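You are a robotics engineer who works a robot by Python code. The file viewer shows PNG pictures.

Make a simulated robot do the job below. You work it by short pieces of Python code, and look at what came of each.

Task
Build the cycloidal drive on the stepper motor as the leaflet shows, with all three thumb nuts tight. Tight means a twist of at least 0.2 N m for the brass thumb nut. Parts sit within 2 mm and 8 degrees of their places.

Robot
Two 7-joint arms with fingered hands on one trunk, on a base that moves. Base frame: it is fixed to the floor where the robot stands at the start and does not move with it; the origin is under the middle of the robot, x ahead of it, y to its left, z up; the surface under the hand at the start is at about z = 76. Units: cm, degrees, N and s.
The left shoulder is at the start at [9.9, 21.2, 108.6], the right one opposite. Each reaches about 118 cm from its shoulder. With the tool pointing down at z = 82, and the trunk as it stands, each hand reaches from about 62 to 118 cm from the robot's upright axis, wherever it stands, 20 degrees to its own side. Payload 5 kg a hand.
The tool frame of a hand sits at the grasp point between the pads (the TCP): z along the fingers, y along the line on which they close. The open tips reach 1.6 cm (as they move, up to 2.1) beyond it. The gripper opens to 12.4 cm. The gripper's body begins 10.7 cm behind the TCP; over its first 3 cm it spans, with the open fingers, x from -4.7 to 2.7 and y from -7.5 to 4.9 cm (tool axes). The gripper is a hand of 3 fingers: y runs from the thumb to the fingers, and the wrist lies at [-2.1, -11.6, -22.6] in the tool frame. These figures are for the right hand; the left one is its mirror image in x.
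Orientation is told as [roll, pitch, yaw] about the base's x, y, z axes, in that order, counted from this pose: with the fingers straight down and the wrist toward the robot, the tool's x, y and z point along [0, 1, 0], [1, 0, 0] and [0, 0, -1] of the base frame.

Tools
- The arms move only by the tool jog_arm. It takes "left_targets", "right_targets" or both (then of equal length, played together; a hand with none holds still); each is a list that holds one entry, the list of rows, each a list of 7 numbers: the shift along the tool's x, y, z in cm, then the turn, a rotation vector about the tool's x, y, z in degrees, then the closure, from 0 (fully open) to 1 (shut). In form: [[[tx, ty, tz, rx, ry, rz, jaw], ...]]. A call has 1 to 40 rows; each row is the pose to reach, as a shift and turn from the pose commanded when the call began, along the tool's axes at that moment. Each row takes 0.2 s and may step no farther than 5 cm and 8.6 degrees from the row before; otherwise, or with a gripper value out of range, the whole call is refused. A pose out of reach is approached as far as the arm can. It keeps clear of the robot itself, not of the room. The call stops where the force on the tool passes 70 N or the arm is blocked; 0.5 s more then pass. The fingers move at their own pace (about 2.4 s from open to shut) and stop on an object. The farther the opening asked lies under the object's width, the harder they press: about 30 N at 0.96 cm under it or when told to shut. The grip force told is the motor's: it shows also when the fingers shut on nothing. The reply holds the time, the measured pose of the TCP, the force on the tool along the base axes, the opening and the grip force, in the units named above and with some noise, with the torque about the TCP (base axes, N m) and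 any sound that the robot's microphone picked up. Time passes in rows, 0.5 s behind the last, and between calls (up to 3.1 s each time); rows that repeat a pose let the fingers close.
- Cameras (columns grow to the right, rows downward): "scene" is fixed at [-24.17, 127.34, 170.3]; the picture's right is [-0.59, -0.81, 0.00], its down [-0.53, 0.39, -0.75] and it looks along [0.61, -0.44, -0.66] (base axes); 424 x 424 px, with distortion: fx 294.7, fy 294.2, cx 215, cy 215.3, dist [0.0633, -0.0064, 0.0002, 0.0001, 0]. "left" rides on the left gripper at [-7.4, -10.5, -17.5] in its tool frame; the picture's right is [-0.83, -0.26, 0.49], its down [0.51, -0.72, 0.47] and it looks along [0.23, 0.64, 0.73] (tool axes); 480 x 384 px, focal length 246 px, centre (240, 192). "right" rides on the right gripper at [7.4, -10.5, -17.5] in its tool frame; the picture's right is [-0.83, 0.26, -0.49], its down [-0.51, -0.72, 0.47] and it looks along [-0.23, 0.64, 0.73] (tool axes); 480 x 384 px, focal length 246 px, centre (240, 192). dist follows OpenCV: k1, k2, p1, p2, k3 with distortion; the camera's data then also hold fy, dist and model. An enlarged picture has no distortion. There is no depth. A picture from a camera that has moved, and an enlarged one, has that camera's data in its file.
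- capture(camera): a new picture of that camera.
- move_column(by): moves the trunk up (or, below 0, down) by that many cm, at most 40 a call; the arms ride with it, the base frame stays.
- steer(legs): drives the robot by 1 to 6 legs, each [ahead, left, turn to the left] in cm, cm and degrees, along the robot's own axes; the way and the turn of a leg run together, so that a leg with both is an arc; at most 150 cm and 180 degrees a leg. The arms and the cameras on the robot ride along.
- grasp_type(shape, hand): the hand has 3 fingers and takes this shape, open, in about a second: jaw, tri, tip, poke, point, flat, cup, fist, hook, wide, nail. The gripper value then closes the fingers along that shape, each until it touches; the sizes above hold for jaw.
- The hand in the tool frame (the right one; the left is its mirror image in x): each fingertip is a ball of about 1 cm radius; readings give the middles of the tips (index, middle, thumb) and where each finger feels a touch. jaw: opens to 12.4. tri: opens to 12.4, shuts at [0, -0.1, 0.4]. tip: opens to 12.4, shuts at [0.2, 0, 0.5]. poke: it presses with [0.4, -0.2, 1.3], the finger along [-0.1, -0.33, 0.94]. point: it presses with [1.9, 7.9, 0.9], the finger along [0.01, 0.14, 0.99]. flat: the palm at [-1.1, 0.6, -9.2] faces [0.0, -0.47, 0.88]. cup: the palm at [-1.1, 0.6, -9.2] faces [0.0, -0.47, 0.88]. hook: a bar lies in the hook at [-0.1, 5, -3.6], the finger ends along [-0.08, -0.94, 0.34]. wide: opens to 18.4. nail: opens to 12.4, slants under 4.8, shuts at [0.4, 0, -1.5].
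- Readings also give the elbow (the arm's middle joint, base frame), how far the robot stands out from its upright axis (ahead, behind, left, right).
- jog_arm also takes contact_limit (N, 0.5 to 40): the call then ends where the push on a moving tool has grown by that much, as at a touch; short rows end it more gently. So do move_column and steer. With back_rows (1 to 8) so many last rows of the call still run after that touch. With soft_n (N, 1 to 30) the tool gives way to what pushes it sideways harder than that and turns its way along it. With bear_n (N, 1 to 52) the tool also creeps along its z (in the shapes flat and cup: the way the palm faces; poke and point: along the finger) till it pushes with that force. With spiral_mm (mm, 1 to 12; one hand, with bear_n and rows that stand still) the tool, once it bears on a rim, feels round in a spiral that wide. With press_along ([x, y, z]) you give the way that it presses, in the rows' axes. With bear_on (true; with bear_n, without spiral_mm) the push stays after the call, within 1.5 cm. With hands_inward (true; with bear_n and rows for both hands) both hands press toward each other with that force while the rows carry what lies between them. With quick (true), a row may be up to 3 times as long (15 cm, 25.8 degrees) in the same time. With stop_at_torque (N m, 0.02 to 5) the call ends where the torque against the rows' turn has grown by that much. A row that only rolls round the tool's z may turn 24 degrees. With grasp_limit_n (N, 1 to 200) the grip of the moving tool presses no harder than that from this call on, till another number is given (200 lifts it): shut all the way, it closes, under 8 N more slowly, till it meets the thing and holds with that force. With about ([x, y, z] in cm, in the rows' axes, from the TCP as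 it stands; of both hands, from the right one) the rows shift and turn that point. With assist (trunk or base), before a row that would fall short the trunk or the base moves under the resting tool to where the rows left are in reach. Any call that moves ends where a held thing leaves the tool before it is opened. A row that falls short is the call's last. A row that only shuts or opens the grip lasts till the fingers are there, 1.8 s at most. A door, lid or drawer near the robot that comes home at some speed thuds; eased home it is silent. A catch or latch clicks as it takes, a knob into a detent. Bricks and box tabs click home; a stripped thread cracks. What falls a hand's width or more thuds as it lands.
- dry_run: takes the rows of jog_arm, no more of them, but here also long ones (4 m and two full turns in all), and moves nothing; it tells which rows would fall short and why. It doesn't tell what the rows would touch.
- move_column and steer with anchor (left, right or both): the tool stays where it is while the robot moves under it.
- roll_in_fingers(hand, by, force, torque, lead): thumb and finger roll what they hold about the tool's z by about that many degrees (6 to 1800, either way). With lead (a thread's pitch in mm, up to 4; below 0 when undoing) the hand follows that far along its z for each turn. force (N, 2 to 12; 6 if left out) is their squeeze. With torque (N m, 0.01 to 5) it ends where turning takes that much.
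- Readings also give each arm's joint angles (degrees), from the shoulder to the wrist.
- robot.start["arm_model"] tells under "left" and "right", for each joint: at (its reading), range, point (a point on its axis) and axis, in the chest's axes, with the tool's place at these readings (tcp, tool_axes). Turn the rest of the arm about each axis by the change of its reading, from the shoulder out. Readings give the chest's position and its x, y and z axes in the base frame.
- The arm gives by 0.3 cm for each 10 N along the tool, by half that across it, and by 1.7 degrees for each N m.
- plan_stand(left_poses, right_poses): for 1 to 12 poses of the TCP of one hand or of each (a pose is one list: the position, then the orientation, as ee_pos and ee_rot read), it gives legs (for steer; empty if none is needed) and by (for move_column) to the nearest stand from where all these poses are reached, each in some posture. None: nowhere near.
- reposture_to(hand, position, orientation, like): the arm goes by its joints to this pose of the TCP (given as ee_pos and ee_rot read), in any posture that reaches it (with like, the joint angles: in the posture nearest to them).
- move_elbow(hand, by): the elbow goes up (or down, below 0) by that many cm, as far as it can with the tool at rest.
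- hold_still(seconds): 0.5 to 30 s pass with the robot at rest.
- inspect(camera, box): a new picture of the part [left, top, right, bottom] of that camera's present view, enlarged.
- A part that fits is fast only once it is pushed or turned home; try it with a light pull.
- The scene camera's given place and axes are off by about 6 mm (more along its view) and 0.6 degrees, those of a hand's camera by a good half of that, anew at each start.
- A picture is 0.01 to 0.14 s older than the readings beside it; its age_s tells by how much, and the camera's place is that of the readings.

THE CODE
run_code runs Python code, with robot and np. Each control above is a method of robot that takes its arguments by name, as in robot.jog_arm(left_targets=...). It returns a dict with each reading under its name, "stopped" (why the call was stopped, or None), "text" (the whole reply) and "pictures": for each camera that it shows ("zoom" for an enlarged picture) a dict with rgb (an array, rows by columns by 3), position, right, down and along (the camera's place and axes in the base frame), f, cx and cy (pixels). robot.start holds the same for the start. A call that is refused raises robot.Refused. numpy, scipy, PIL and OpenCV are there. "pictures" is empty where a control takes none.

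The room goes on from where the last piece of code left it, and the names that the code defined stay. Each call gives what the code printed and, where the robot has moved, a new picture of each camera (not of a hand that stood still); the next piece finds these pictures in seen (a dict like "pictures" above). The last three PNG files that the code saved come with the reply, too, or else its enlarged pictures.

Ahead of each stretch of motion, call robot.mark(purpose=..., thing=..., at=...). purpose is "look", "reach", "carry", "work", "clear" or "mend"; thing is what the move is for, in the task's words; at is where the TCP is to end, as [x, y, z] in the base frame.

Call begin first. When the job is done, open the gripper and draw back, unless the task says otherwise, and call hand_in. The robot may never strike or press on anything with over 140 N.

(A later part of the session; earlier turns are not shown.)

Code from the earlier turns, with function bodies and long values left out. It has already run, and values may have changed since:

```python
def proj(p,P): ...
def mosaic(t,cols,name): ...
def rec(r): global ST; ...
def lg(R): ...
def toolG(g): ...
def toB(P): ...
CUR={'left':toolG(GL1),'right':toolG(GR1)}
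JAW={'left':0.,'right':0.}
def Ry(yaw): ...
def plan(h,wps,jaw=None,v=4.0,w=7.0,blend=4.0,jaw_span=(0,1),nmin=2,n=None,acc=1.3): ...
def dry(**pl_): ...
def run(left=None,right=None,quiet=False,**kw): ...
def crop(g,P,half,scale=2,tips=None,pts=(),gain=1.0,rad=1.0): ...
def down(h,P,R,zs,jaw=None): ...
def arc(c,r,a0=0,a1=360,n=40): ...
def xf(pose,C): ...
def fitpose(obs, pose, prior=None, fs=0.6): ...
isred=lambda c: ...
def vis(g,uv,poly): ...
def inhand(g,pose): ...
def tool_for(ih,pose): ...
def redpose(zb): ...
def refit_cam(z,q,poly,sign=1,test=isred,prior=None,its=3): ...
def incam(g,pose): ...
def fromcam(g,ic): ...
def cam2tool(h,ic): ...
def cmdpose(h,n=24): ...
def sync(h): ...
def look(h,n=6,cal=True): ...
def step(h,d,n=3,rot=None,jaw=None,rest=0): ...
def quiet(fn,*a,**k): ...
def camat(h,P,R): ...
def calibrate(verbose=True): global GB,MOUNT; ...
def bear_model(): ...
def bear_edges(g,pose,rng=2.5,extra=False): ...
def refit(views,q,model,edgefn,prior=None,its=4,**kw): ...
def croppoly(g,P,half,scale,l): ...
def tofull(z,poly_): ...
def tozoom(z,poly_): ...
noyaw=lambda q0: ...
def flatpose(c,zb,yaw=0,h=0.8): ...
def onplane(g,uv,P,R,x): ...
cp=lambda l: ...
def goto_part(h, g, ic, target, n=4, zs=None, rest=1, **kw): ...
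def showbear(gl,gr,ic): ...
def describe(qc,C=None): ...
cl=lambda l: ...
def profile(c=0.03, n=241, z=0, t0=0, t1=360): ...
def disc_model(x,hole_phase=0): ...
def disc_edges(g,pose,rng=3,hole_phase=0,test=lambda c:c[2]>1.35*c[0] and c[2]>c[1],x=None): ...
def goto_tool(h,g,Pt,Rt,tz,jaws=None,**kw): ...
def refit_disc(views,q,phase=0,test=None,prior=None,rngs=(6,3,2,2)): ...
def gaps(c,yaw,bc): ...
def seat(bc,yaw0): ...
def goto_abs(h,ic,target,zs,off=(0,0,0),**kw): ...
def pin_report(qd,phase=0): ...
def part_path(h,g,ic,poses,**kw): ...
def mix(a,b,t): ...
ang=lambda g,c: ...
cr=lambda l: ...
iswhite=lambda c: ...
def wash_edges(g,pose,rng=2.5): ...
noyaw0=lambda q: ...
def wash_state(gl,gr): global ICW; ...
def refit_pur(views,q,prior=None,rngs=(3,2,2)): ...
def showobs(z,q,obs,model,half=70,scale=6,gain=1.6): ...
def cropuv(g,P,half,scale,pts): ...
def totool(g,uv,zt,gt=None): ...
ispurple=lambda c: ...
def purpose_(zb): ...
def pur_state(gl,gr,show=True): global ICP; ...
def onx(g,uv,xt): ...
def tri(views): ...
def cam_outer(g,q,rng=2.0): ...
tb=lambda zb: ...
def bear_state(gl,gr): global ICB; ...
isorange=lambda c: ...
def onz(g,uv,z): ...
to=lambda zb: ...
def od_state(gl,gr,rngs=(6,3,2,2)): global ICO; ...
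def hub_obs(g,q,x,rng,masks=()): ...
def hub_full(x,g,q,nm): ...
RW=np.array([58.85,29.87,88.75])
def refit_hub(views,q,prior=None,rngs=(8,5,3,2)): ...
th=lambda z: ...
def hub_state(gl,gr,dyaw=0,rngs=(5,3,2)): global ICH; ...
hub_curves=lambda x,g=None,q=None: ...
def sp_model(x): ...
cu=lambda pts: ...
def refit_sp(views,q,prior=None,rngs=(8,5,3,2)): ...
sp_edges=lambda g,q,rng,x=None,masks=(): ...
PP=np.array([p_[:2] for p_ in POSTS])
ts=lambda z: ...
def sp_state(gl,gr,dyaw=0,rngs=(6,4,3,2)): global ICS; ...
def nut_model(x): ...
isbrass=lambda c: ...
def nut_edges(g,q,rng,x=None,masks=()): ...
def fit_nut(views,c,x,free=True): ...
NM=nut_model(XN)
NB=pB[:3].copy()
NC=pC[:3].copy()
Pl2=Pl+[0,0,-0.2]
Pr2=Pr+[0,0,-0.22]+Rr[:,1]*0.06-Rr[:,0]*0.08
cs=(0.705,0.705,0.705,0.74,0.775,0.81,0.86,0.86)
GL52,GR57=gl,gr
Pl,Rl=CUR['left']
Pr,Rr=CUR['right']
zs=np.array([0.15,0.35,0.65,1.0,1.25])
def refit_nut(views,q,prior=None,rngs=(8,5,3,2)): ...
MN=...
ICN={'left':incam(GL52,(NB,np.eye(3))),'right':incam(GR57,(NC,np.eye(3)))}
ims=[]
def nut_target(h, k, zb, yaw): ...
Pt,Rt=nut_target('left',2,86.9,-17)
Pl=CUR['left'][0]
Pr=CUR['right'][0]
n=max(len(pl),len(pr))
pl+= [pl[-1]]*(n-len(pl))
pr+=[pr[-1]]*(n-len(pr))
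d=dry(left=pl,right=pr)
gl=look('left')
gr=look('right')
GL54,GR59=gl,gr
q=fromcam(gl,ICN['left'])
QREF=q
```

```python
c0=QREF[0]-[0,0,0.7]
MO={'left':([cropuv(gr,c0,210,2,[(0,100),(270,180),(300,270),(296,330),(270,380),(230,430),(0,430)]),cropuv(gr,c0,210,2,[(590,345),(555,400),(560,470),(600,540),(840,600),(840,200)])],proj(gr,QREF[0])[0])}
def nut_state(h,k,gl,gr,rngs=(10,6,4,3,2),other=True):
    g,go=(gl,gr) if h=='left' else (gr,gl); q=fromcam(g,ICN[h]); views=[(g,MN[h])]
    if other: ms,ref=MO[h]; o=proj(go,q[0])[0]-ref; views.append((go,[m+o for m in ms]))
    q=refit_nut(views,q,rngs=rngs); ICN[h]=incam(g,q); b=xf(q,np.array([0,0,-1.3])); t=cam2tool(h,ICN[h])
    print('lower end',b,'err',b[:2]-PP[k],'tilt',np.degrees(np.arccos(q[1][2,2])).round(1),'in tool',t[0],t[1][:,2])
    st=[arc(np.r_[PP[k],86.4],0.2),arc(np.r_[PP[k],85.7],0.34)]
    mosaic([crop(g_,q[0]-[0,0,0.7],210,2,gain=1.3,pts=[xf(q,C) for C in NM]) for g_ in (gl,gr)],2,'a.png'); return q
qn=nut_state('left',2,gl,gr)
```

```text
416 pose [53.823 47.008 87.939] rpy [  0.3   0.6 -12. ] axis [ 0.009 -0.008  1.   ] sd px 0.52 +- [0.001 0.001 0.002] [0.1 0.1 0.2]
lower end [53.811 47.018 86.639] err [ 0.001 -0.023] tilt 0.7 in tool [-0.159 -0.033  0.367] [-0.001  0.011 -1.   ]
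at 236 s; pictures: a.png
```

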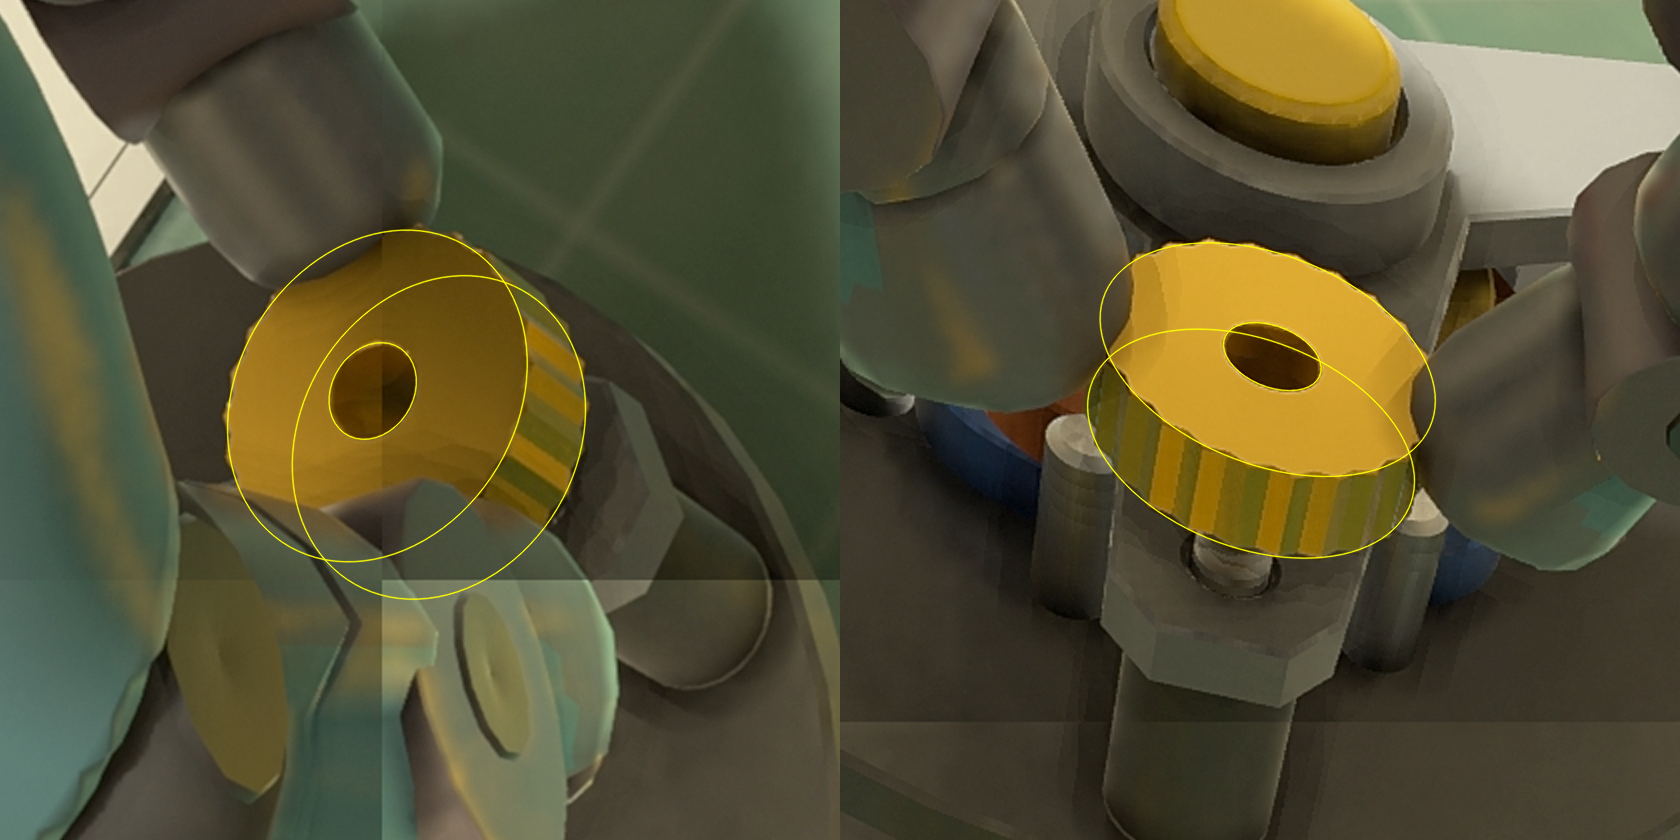

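```python
P,R=CUR['left']
r=run(left=down('left',P,R,P[2]-np.array([0.1,0.2,0.3,0.4,0.5,0.6,0.7,0.8,0.9,1.0])),contact_limit=2)
gl=look('left'); gr=look('right'); qn=nut_state('left',2,gl,gr)
```

```text
t 238.0 stopped: stopped in row 8 (left hand): the force on the tool changed by as much as was asked; the commanded pose now lies on the row's line, as far along as the tool got
left [53.96, 47.5, 87.78] [0.2, -0.1, -16.9] F [-1.8, -0.4, -0.3] T [0.01, 0.04, 0.01] w 2.18 g 6.1 [[-0.12, 1.85, 0.46], [1.24, -0.3, -7.06], [-0.13, -2.22, 0.35]]
{'left_touch': [[-0.16, 1.08, 0.48], None, [-0.02, -1.3, 0.48]], 'right_touch': [[0.07, 1.29, 0.37], None, [0.15, -1.21, 0.34]], "left joints allow a turn about the tool's z of": [200.0, -140.0], 'stopped in row 8 (left hand)': "the force on the tool changed by as much as was asked; the commanded pose now lies on the row's line, as far along as the tool got"}
grid n 562 sd [0.001 0.    0.001]
left tool in G [53.975 47.185 87.759] [  0.236   0.007 -17.048] | real-commanded [ 0.074  0.045 -0.036] [ 0.226 -0.003 -0.016]
grid n 423 sd [0.001 0.001 0.001]
right tool in G [58.786 29.934 88.588] [ 0.244 -0.092 44.757] | real-commanded [-0.022 -0.021  0.009] [-0.009  0.056 -0.029]
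426 pose [53.812 47.051 87.331] rpy [  0.2   0.1 -12. ] axis [ 0.    -0.003  1.   ] sd px 0.58 +- [0.001 0.001 0.002] [0.1 0.1 0.2]
lower end [53.812 47.055 86.031] err [0.001 0.014] tilt 0.2 in tool [-0.177 -0.116  0.427] [ 0.001  0.001 -1.   ]
at 238 s; pictures: scene, left, a.png
```

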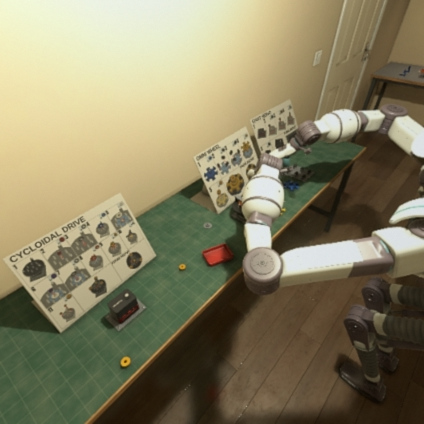

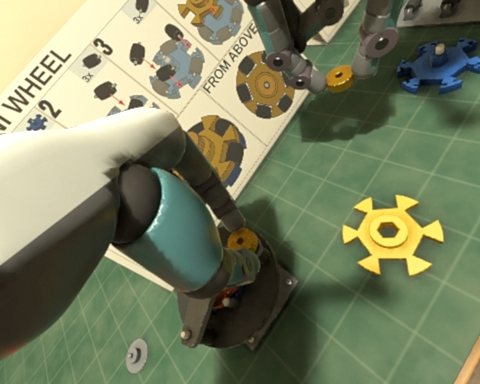

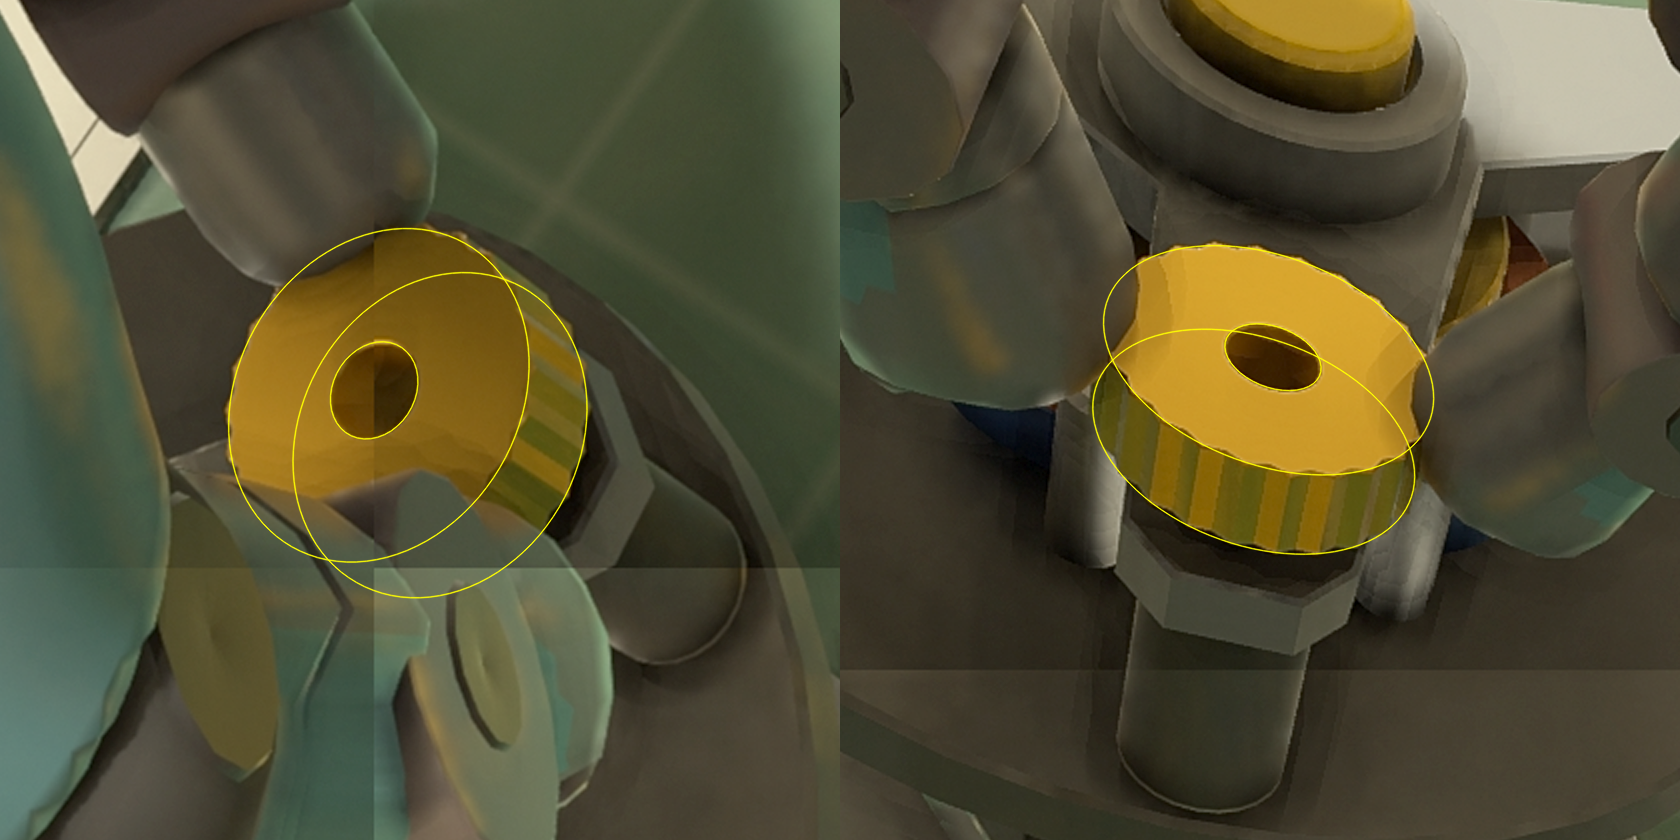

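```python
Pn,Rn=toolG(gl); P,R=CUR['left']; Pt=np.r_[PP[2],qn[0][2]]-Ry(-17)@np.array([-0.1,0.0,0.08]); d=Pt-Pn; print(d)
robot.mark(purpose='work',thing='brass thumb nut',at=list(toB(Pt-[0,0,0.33])))
d[:2]*=0.7
r=run(left=[(P,R,0.765),(P+d*0.6,R,0.765),(P+d,R,0.765)])
r=rec(robot.roll_in_fingers(hand='left',by=360,force=6,torque=0.26,lead=1.0)); print(r['text'])
gl=look('left'); gr=look('right')
qn=refit_nut([(gl,MN['left']),(gr,[m+proj(gr,qn[0])[0]-MO['left'][1] for m in MO['left'][0]])],(qn[0]-[0,0,0.08],qn[1]))
Pn,Rn=toolG(gl); print('nut top in tool',Rn.T@(qn[0]-Pn))
mosaic([crop(g_,qn[0]-[0,0,0.7],210,2,gain=1.3,pts=[xf(qn,C) for C in NM]) for g_ in (gl,gr)],2,'a.png')
```

```text
[-0.135 -0.048 -0.348]
t 239.7 stopped: None
left [53.94, 47.4, 87.49] [0.2, -0.1, -16.9] F [0.2, -0.3, 0.1] T [0.02, 0.02, 0.0] w 2.96 g 0.1 [[-0.22, 2.38, 0.46], [1.25, -0.43, -6.19], [0.01, -2.65, 0.27]]
{'right_touch': [[0.1, 1.19, 0.5], None, [0.22, -1.23, 0.39]], "left joints allow a turn about the tool's z of": [200.0, -140.0]}
time: 264.4
left_ee_pos: [53.84, 47.37, 87.33]
left_ee_rot: [0.2, -0.1, -16.9]
left_contact_force: [-0.2, -0.6, -0.8]
left_mean force: [-0.74, 0.24, 0.05]
left_ft_torque: [-0.02, -0.03, -0.01]
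left_width: 3.16
left_gripper_force: 0.0
left_shape: tip
left_fingertips: [[-0.22, 2.38, 0.46], [1.23, -0.38, -6.17], [0.1, -2.63, 0.36]]
left_joint angles: [110.3, 50.4, -66.0, 114.6, 65.1, -73.0, 32.7]
left_elbow: [12.64, 82.92, 99.18]
right_ee_pos: [58.82, 30.19, 88.68]
right_ee_rot: [0.2, -0.1, 44.9]
right_contact_force: [-0.1, 0.0, -0.5]
right_mean force: [0.15, -0.14, -0.4]
right_ft_torque: [-0.02, -0.01, -0.02]
right_width: 2.21
right_gripper_force: 6.0
right_shape: tip
right_fingertips: [[0.17, 2.07, 0.53], [-1.29, -0.29, -7.07], [0.14, -2.01, 0.23]]
right_touch: [[0.05, 1.27, 0.59], -, [0.16, -1.06, 0.42]]
right_joint angles: [131.8, 44.8, -91.4, 111.0, 71.7, -60.3, 39.4]
right_elbow: [39.82, -22.31, 110.24]
trunk travel left (down, up): [-26.1, 30.2]
robot x, y, heading: [-16.66, 19.26, 12.0]
stands out: [82.2, 29.9, 64.8, 60.0]
chest position: [-8.36, 21.04, 108.42]
chest axes: [[0.7822, 0.1691, -0.5996], [-0.2113, 0.9774, 0.0], [0.586, 0.1267, 0.8003]]
fingers rolled: 361.0
strokes: 11
grid n 549 sd [0.001 0.    0.001]
left tool in G [53.903 47.08  87.359] [  0.237  -0.026 -17.042] | real-commanded [ 0.085 -0.016  0.045] [ 0.117 -0.129  0.007]
grid n 425 sd [0.001 0.    0.001]
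right tool in G [58.788 29.93  88.585] [ 0.246 -0.09  44.758] | real-commanded [-0.008 -0.011  0.014] [-0.017  0.051 -0.031]
414 pose [53.812 47.047 87.177] rpy [  0.2  -0.2 -12. ] axis [-0.005 -0.003  1.   ] sd px 0.46 +- [0.001 0.001 0.002] [0.1 0.1 0.1]
nut top in tool [-0.059 -0.077  0.181]
at 264 s; pictures: scene, right, left, a.png
```

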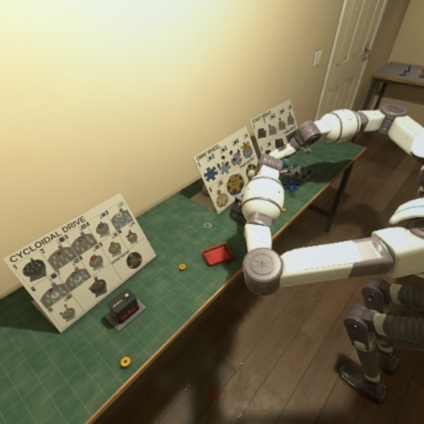

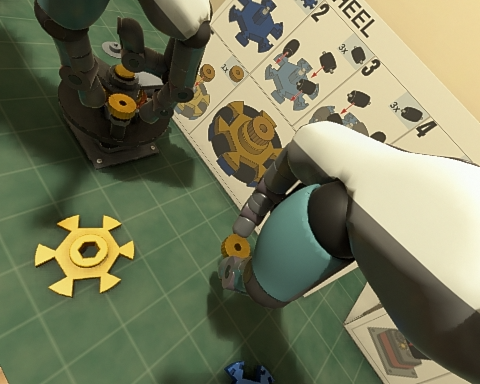

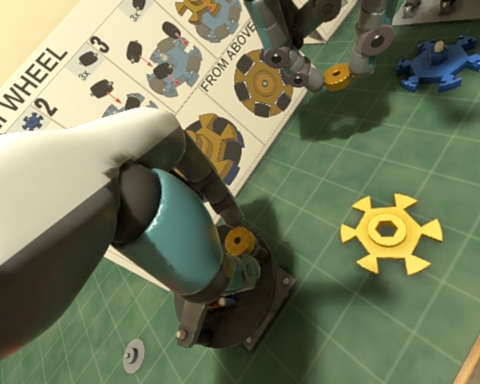

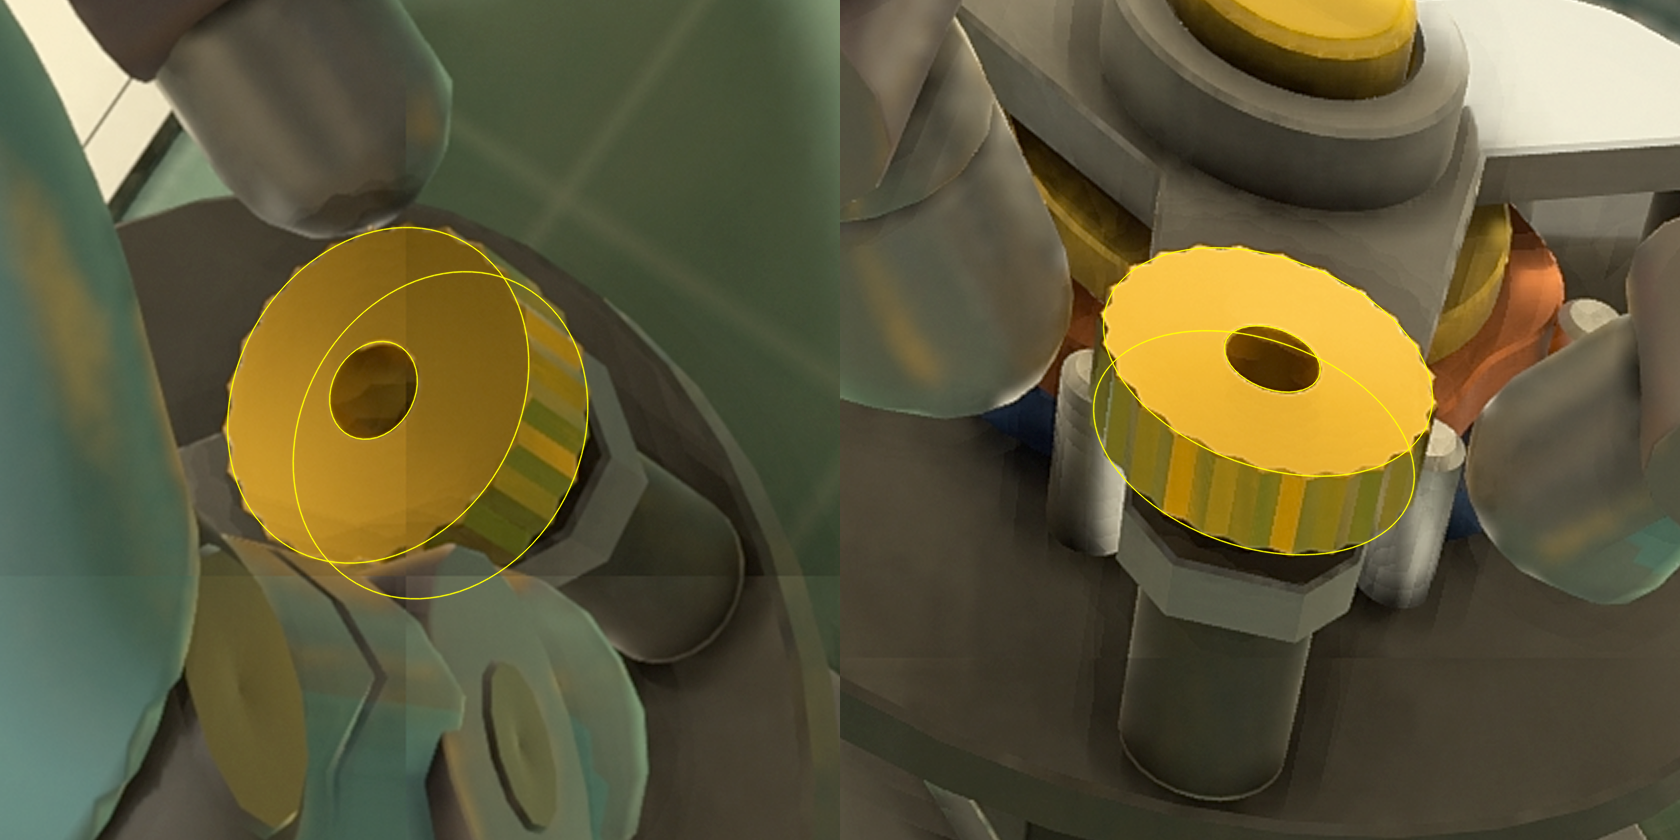

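```python
ims=[]
for g,go in ((GR59,GL54),(gr,gl)):
    q0=fromcam(g,ICN['right']); q=refit_nut([(g,MN['right'])],q0,rngs=(14,10,6,4,3,2)); t=cam2tool('right',incam(g,q)); print('in tool',t[0],t[1][:,2])
    ims+=[crop(g,q[0],210,2,gain=1.3,pts=[xf(q,C) for C in NM]),crop(go,q[0],210,2,gain=1.3,pts=[xf(q,C) for C in NM])]
mosaic(ims,2,'a.png')
```

```text
199 pose [58.785 30.032 88.224] rpy [-1.4  0.2  1.8] axis [0.003 0.025 1.   ] sd px 0.97 +- [0.03  0.006 0.046] [0.6 0.3 0.3]
in tool [0.07  0.073 0.374] [ 0.02   0.021 -1.   ]
200 pose [58.8   30.061 88.12 ] rpy [-0.3 -0.6  1.9] axis [-0.011  0.005  1.   ] sd px 0.87 +- [0.026 0.005 0.039] [0.6 0.3 0.3]
in tool [0.083 0.1   0.466] [ 0.016 -0.002 -1.   ]
at 264 s; pictures: a.png
```

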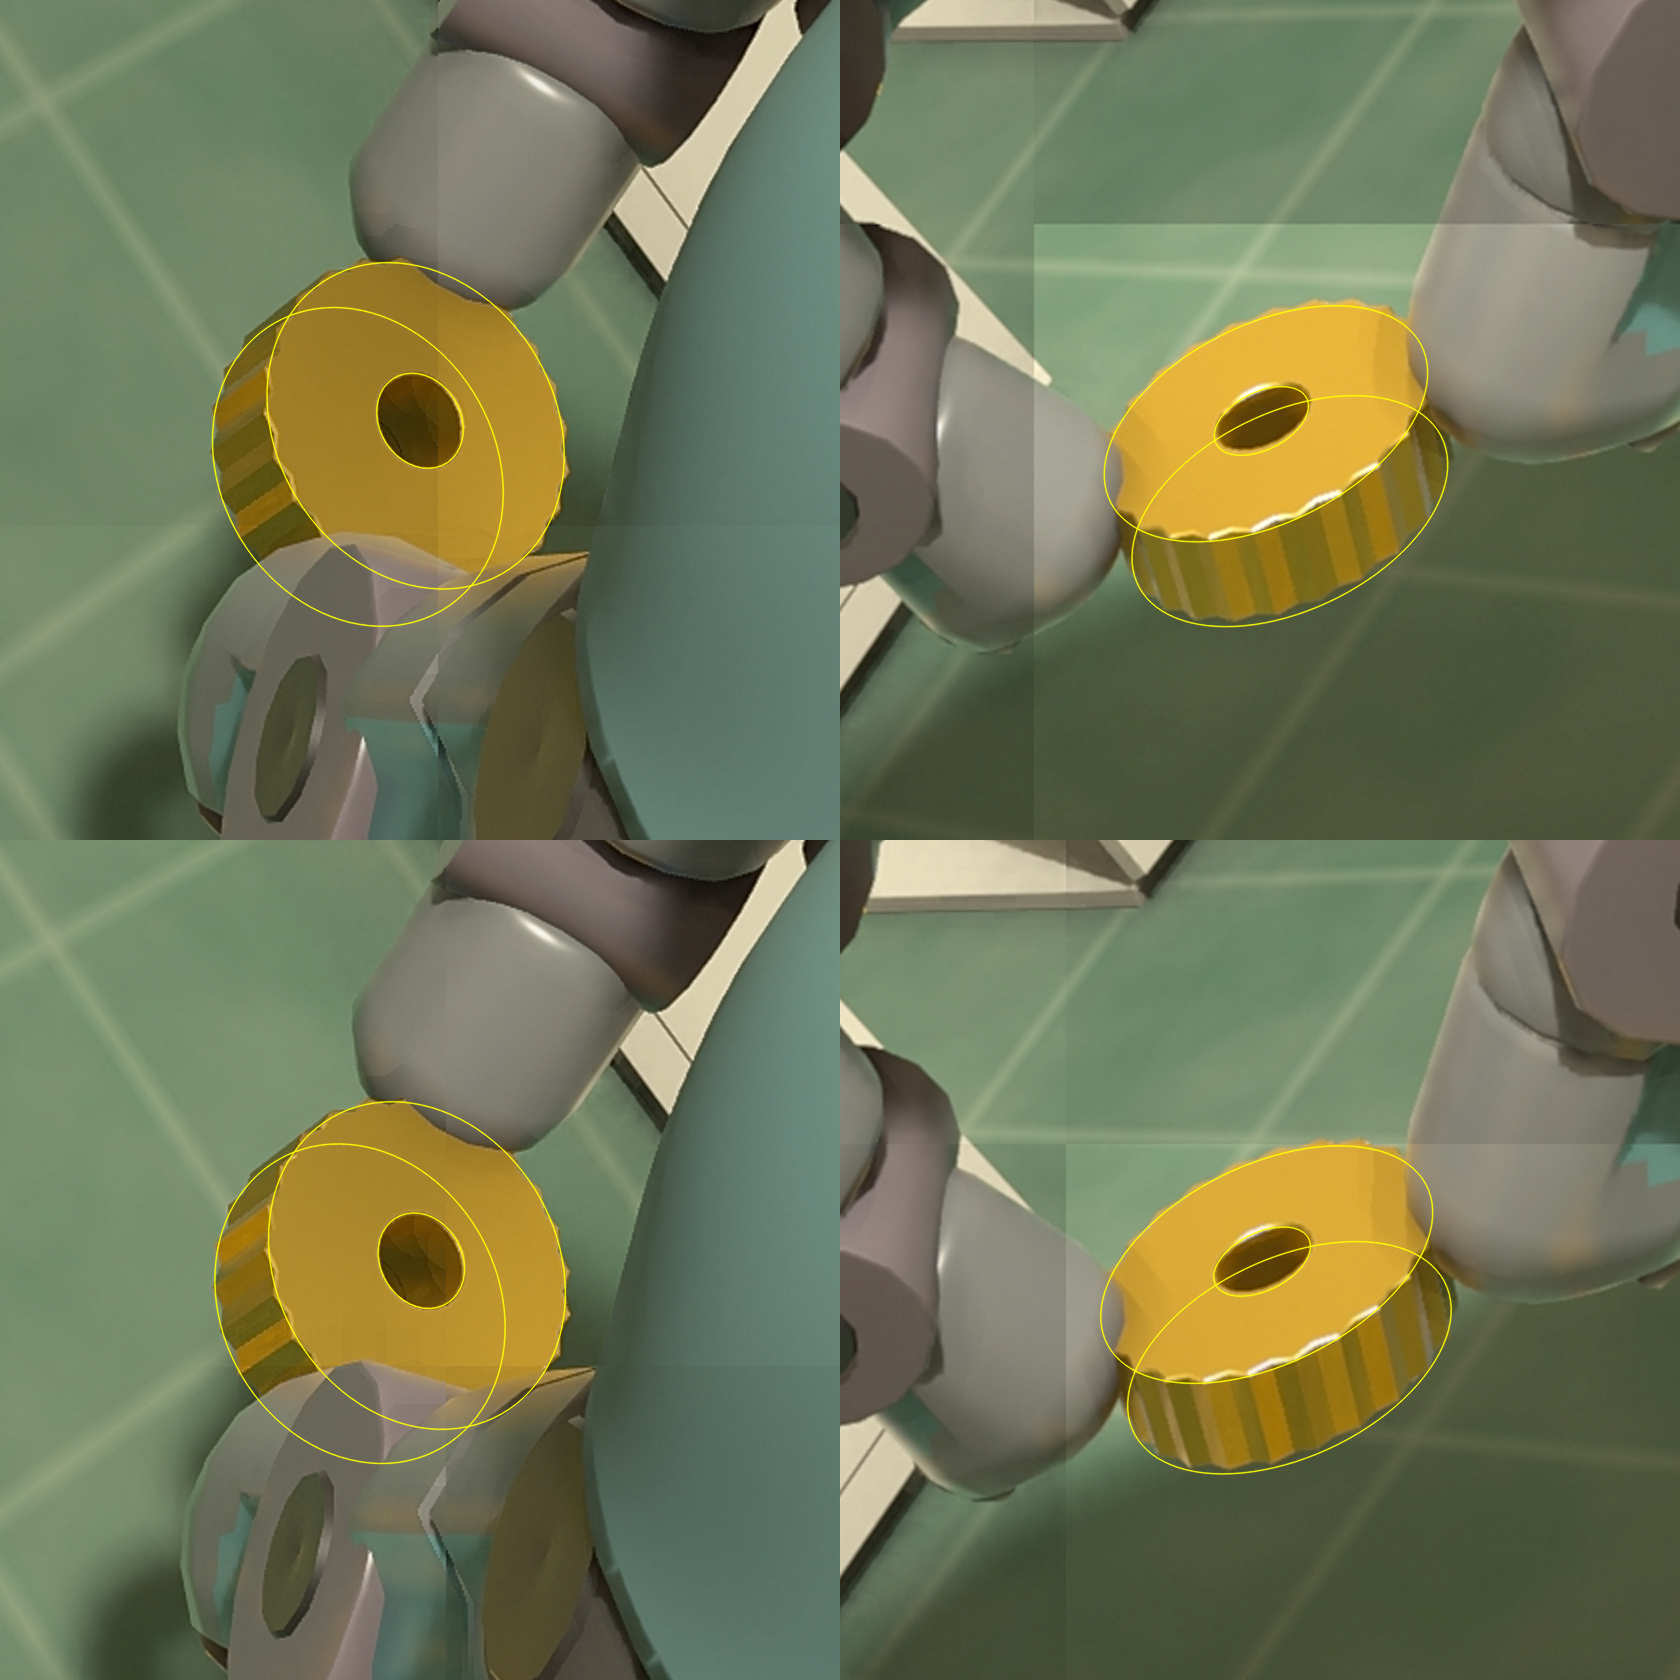

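```python
def nut_on_stud(k,gl,gr,h,z0):
    g,go=(gl,gr) if h=='left' else (gr,gl); q=(np.r_[PP[k],z0],np.eye(3)); views=[(g,MN[h])]
    if h in MO: views.append((go,[m+proj(go,q[0])[0]-MO[h][1] for m in MO[h][0]]))
    q=refit_nut(views,q); Pn,Rn=toolG(g); print('nut top in tool',Rn.T@(q[0]-Pn)); return q
def tell(r): print({k:v for k,v in r.items() if k in ('time','stopped') or (k not in robot.start and k!='pictures')})
r=rec(robot.roll_in_fingers(hand='left',by=360,force=6,torque=0.26,lead=1.5)); tell(r); print(r['right_width'],r['right_fingertips'])
gl=look('left'); gr=look('right'); qn=nut_on_stud(2,gl,gr,'left',87.05)
q=refit_nut([(gr,MN['right'])],fromcam(gr,ICN['right']),rngs=(14,10,6,4,3,2)); ICN['right']=incam(gr,q); t=cam2tool('right',ICN['right']); print('right nut in tool',t[0],t[1][:,2])
mosaic([crop(gr,qn[0]-[0,0,0.7],210,2,gain=1.3,pts=[xf(qn,C) for C in NM]),crop(gl,q[0],210,2,gain=1.3,pts=[xf(q,C) for C in NM])],2,'a.png')
```

```text
{'stopped': None, 'time': 289.2, 'left_mean force': [0.34, 0.32, 0.12], 'right_mean force': [0.03, 0.07, -0.35], 'right_touch': [[0.04, 1.18, 0.55], None, [0.27, -1.18, 0.48]], 'fingers rolled': 359.0, 'strokes': 11}
2.01 [[0.15, 1.97, 0.48], [-1.29, -0.29, -7.07], [0.2, -2.12, 0.3]]
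grid n 542 sd [0.001 0.    0.001]
left tool in G [53.895 47.085 87.224] [  0.233  -0.024 -17.042] | real-commanded [ 0.066 -0.033  0.034] [ 0.266 -0.075 -0.007]
grid n 419 sd [0.001 0.    0.001]
right tool in G [58.788 29.93  88.588] [ 0.244 -0.096 44.759] | real-commanded [-0.027 -0.003  0.002] [-0.021  0.039 -0.039]
414 pose [53.813 47.048 87.018] rpy [ 0.2 -0.2 -0. ] axis [-0.003 -0.004  1.   ] sd px 0.48 +- [0.001 0.001 0.002] [0.1 0.1 0.1]
nut top in tool [-0.06  -0.068  0.206]
205 pose [58.72  30.009 88.086] rpy [-0.  -1.   1.9] axis [-0.018  0.     1.   ] sd px 0.80 +- [0.024 0.005 0.037] [0.5 0.3 0.2]
right nut in tool [0.102 0.007 0.502] [ 0.017 -0.011 -1.   ]
at 289 s; pictures: scene, left, a.png
```

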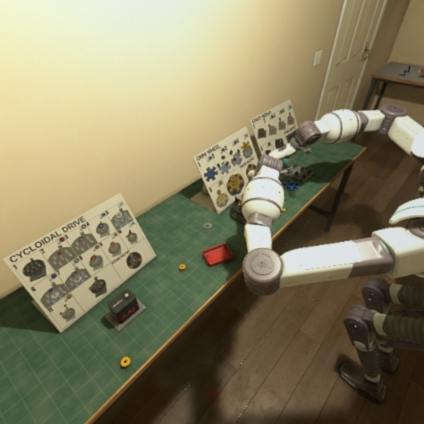

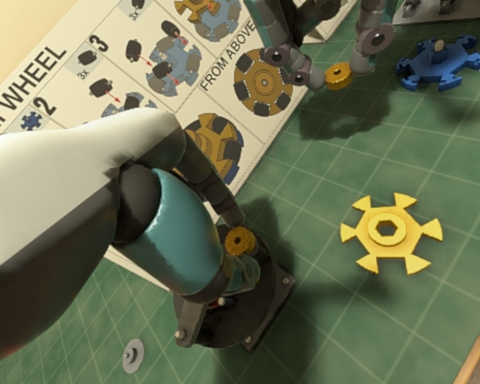

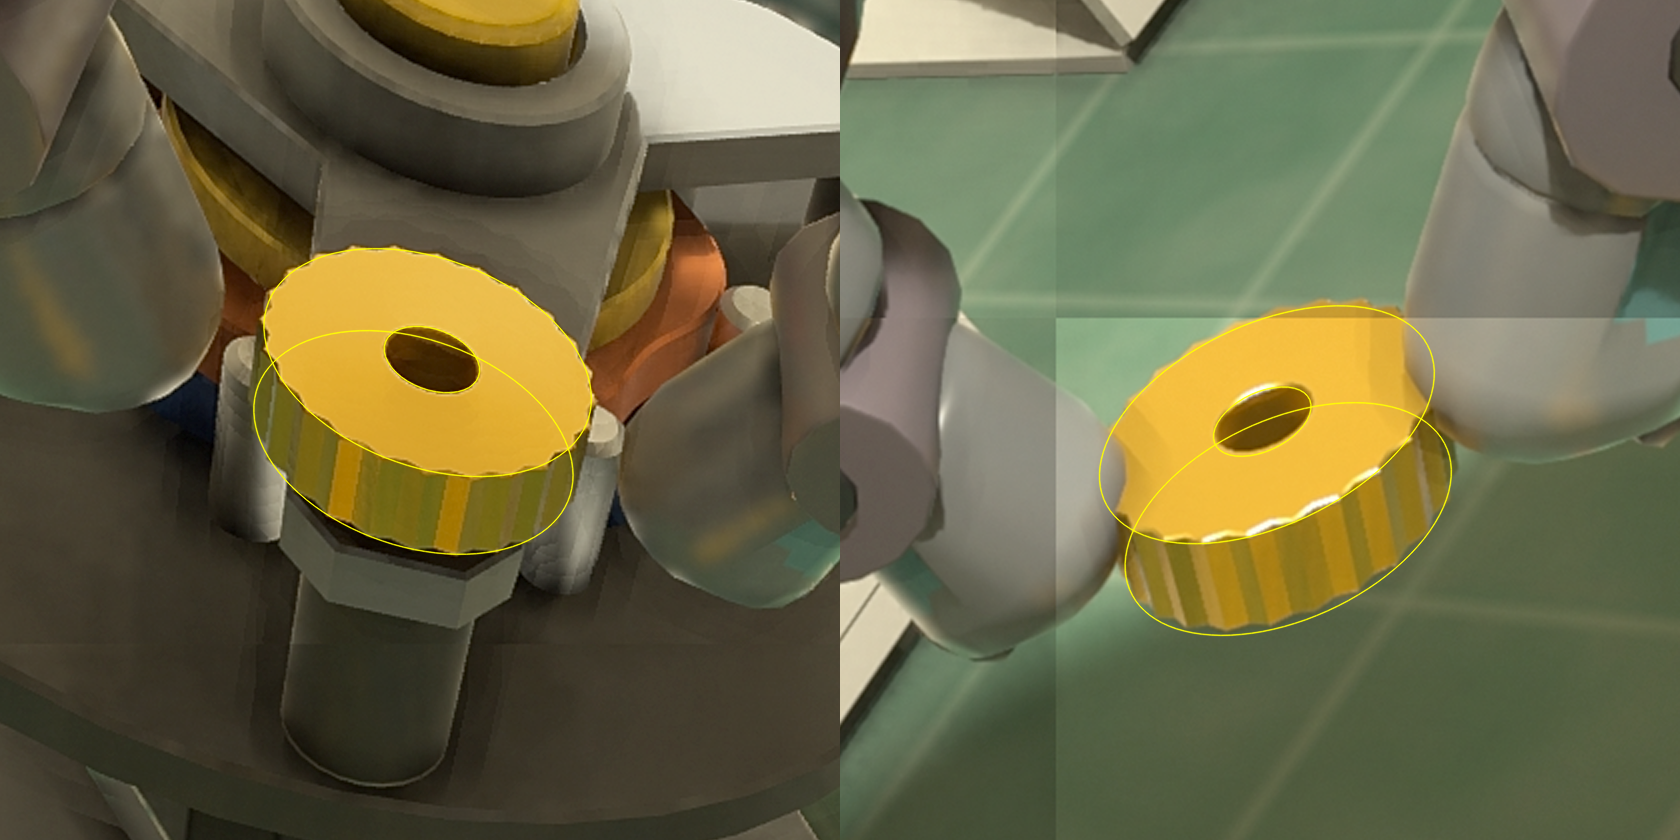

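```python
r=rec(robot.roll_in_fingers(hand='left',by=300,force=8,torque=0.26,lead=1.5)); tell(r); print(r['text'][-400:]); print(r['right_width'],r['right_fingertips'],r['left_ee_rot'])
gl=look('left'); gr=look('right'); GL55,GR60=gl,gr; qn=nut_on_stud(2,gl,gr,'left',87.0)
q=refit_nut([(gr,MN['right'])],fromcam(gr,ICN['right']),rngs=(14,10,6,4,3,2)); ICN['right']=incam(gr,q); t=cam2tool('right',ICN['right']); print('right nut in tool',t[0],t[1][:,2])
mosaic([crop(gr,qn[0]-[0,0,0.7],210,2,gain=1.3,pts=[xf(qn,C) for C in NM]),crop(gl,q[0],210,2,gain=1.3,pts=[xf(q,C) for C in NM])],2,'a.png')
```

```text
{'stopped': None, 'time': 313.6, 'left_mean force': [0.2, -0.03, 0.12], 'right_mean force': [-0.07, 0.09, -0.53], 'right_touch': [[0.12, 1.23, 0.52], None, [0.21, -1.29, 0.55]], 'fingers rolled': 298.0, 'strokes': 11}
29, 0.55]]
right_joint angles: [131.8, 44.8, -91.4, 111.0, 71.7, -60.3, 39.4]
right_elbow: [39.82, -22.31, 110.24]
trunk travel left (down, up): [-26.1, 30.2]
robot x, y, heading: [-16.66, 19.26, 12.0]
stands out: [82.2, 29.9, 64.8, 60.0]
chest position: [-8.36, 21.04, 108.42]
chest axes: [[0.7822, 0.1691, -0.5996], [-0.2113, 0.9774, 0.0], [0.586, 0.1267, 0.8003]]
fingers rolled: 298.0
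strokes: 11
2.01 [[0.15, 1.97, 0.48], [-1.29, -0.29, -7.07], [0.2, -2.12, 0.3]] [0.2, -0.1, -16.9]
grid n 545 sd [0.001 0.    0.001]
left tool in G [53.919 47.07  87.201] [  0.233  -0.027 -17.048] | real-commanded [ 0.162 -0.038  0.061] [ 0.117 -0.056 -0.016]
grid n 417 sd [0.001 0.001 0.001]
right tool in G [58.788 29.927 88.591] [ 0.243 -0.094 44.758] | real-commanded [-0.021 -0.005  0.002] [ 0.02   0.001 -0.016]
416 pose [53.81  47.048 86.937] rpy [ 0.  -0.2 -0. ] axis [-0.003 -0.001  1.   ] sd px 0.53 +- [0.001 0.001 0.002] [0.1 0.1 0.2]
nut top in tool [-0.054 -0.098  0.264]
205 pose [58.715 30.007 88.094] rpy [-0.1 -0.9  1.9] axis [-0.016  0.001  1.   ] sd px 0.79 +- [0.024 0.005 0.037] [0.5 0.3 0.2]
right nut in tool [0.106 0.003 0.498] [ 0.016 -0.009 -1.   ]
at 314 s; pictures: scene, left, a.png
```

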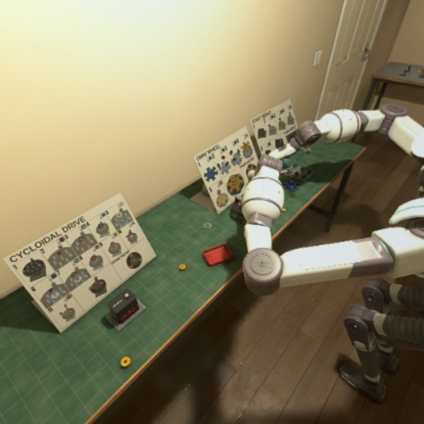

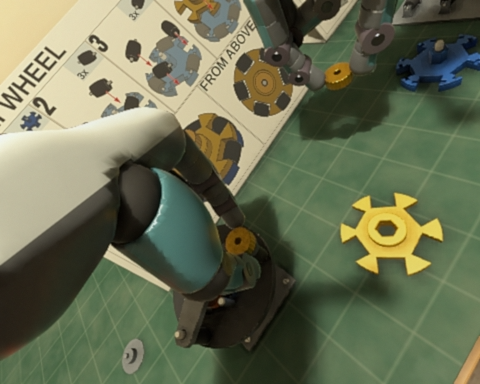

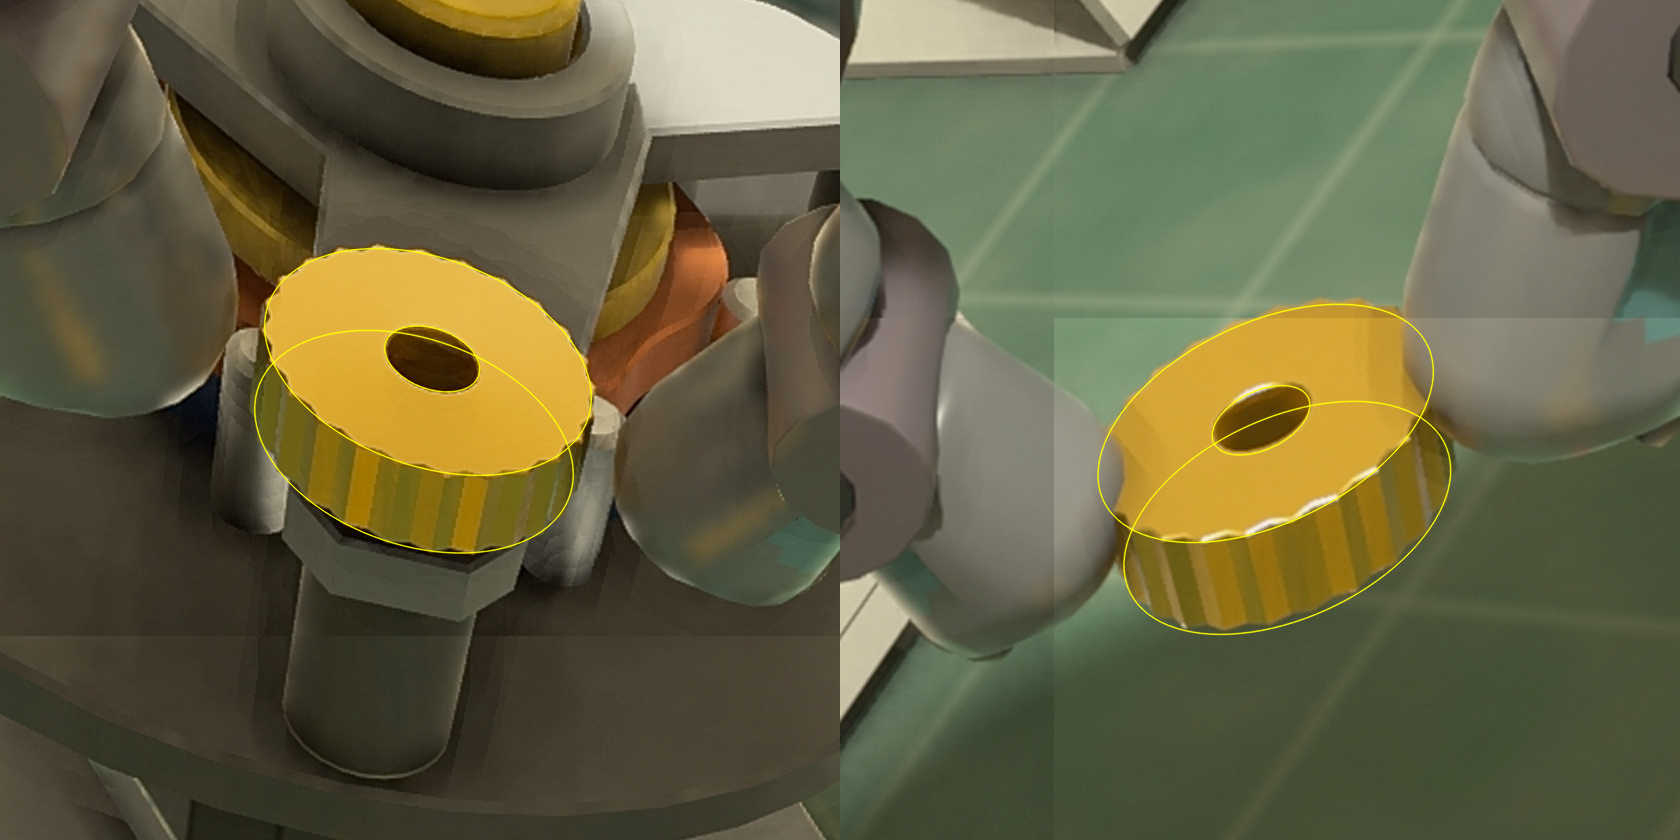

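```python
Pn,Rn=toolG(gl); P,R=CUR['left']; JAW['left']=0.765; d=np.r_[PP[2],qn[0][2]]-Rn@np.array([-0.1,-0.03,0.03])-Pn; print(d)
r=run(left=[(P+d*0.6,R,0.765),(P+d,R,0.765)])
r=rec(robot.roll_in_fingers(hand='left',by=120,force=12,torque=0.26,lead=1.5)); tell(r); print(r['left_ee_rot'],r['left_ft_torque'],r['left_width'],r['left_gripper_force'])
gl=look('left'); gr=look('right'); GL56,GR61=gl,gr; qn=nut_on_stud(2,gl,gr,'left',86.94)
mosaic([crop(g_,np.r_[PP[2],86.3],210,2,gain=1.3) for g_ in (GR60,gr)],2,'a.png')
```

```text
[-0.051  0.057 -0.234]
t 314.4 stopped: None
left [53.63, 47.49, 86.92] [0.2, -0.1, -16.9] F [0.4, 0.0, -0.3] T [-0.01, -0.01, -0.03] w 2.72 g 0.1 [[-0.2, 2.39, 0.5], [1.37, -0.39, -5.66], [0.1, -2.63, 0.36]]
{'right_touch': [[0.14, 1.21, 0.49], None, [0.18, -1.23, 0.53]], "left joints allow a turn about the tool's z of": [200.0, -140.0]}
{'stopped': 'the twist at the wrist rose to the torque asked for', 'time': 377.6, 'right_touch': [[0.04, 1.28, 0.5], None, [0.16, -1.19, 0.48]], 'fingers rolled': 117.0, 'strokes': 6}
[0.1, -0.2, 3.2] [0.05, -0.02, -0.03] 4.15 0.1
grid n 466 sd [0.001 0.    0.001]
left tool in G [53.809 46.934 87.138] [ 0.075 -0.377  2.968] | real-commanded [-0.017 -0.035 -0.018] [-0.196 -0.005 -0.05 ]
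grid n 405 sd [0.001 0.001 0.001]
right tool in G [58.774 29.951 88.609] [ 0.222 -0.096 44.766] | real-commanded [ 0.004 -0.002  0.012] [-0.015 -0.002 -0.01 ]
412 pose [53.809 47.046 86.93 ] rpy [0.5 0.4 0. ] axis [ 0.007 -0.009  1.   ] sd px 0.48 +- [0.001 0.002 0.003] [0.1 0.1 0.1]
nut top in tool [0.112 0.004 0.209]
at 378 s; pictures: scene, left, a.png
```

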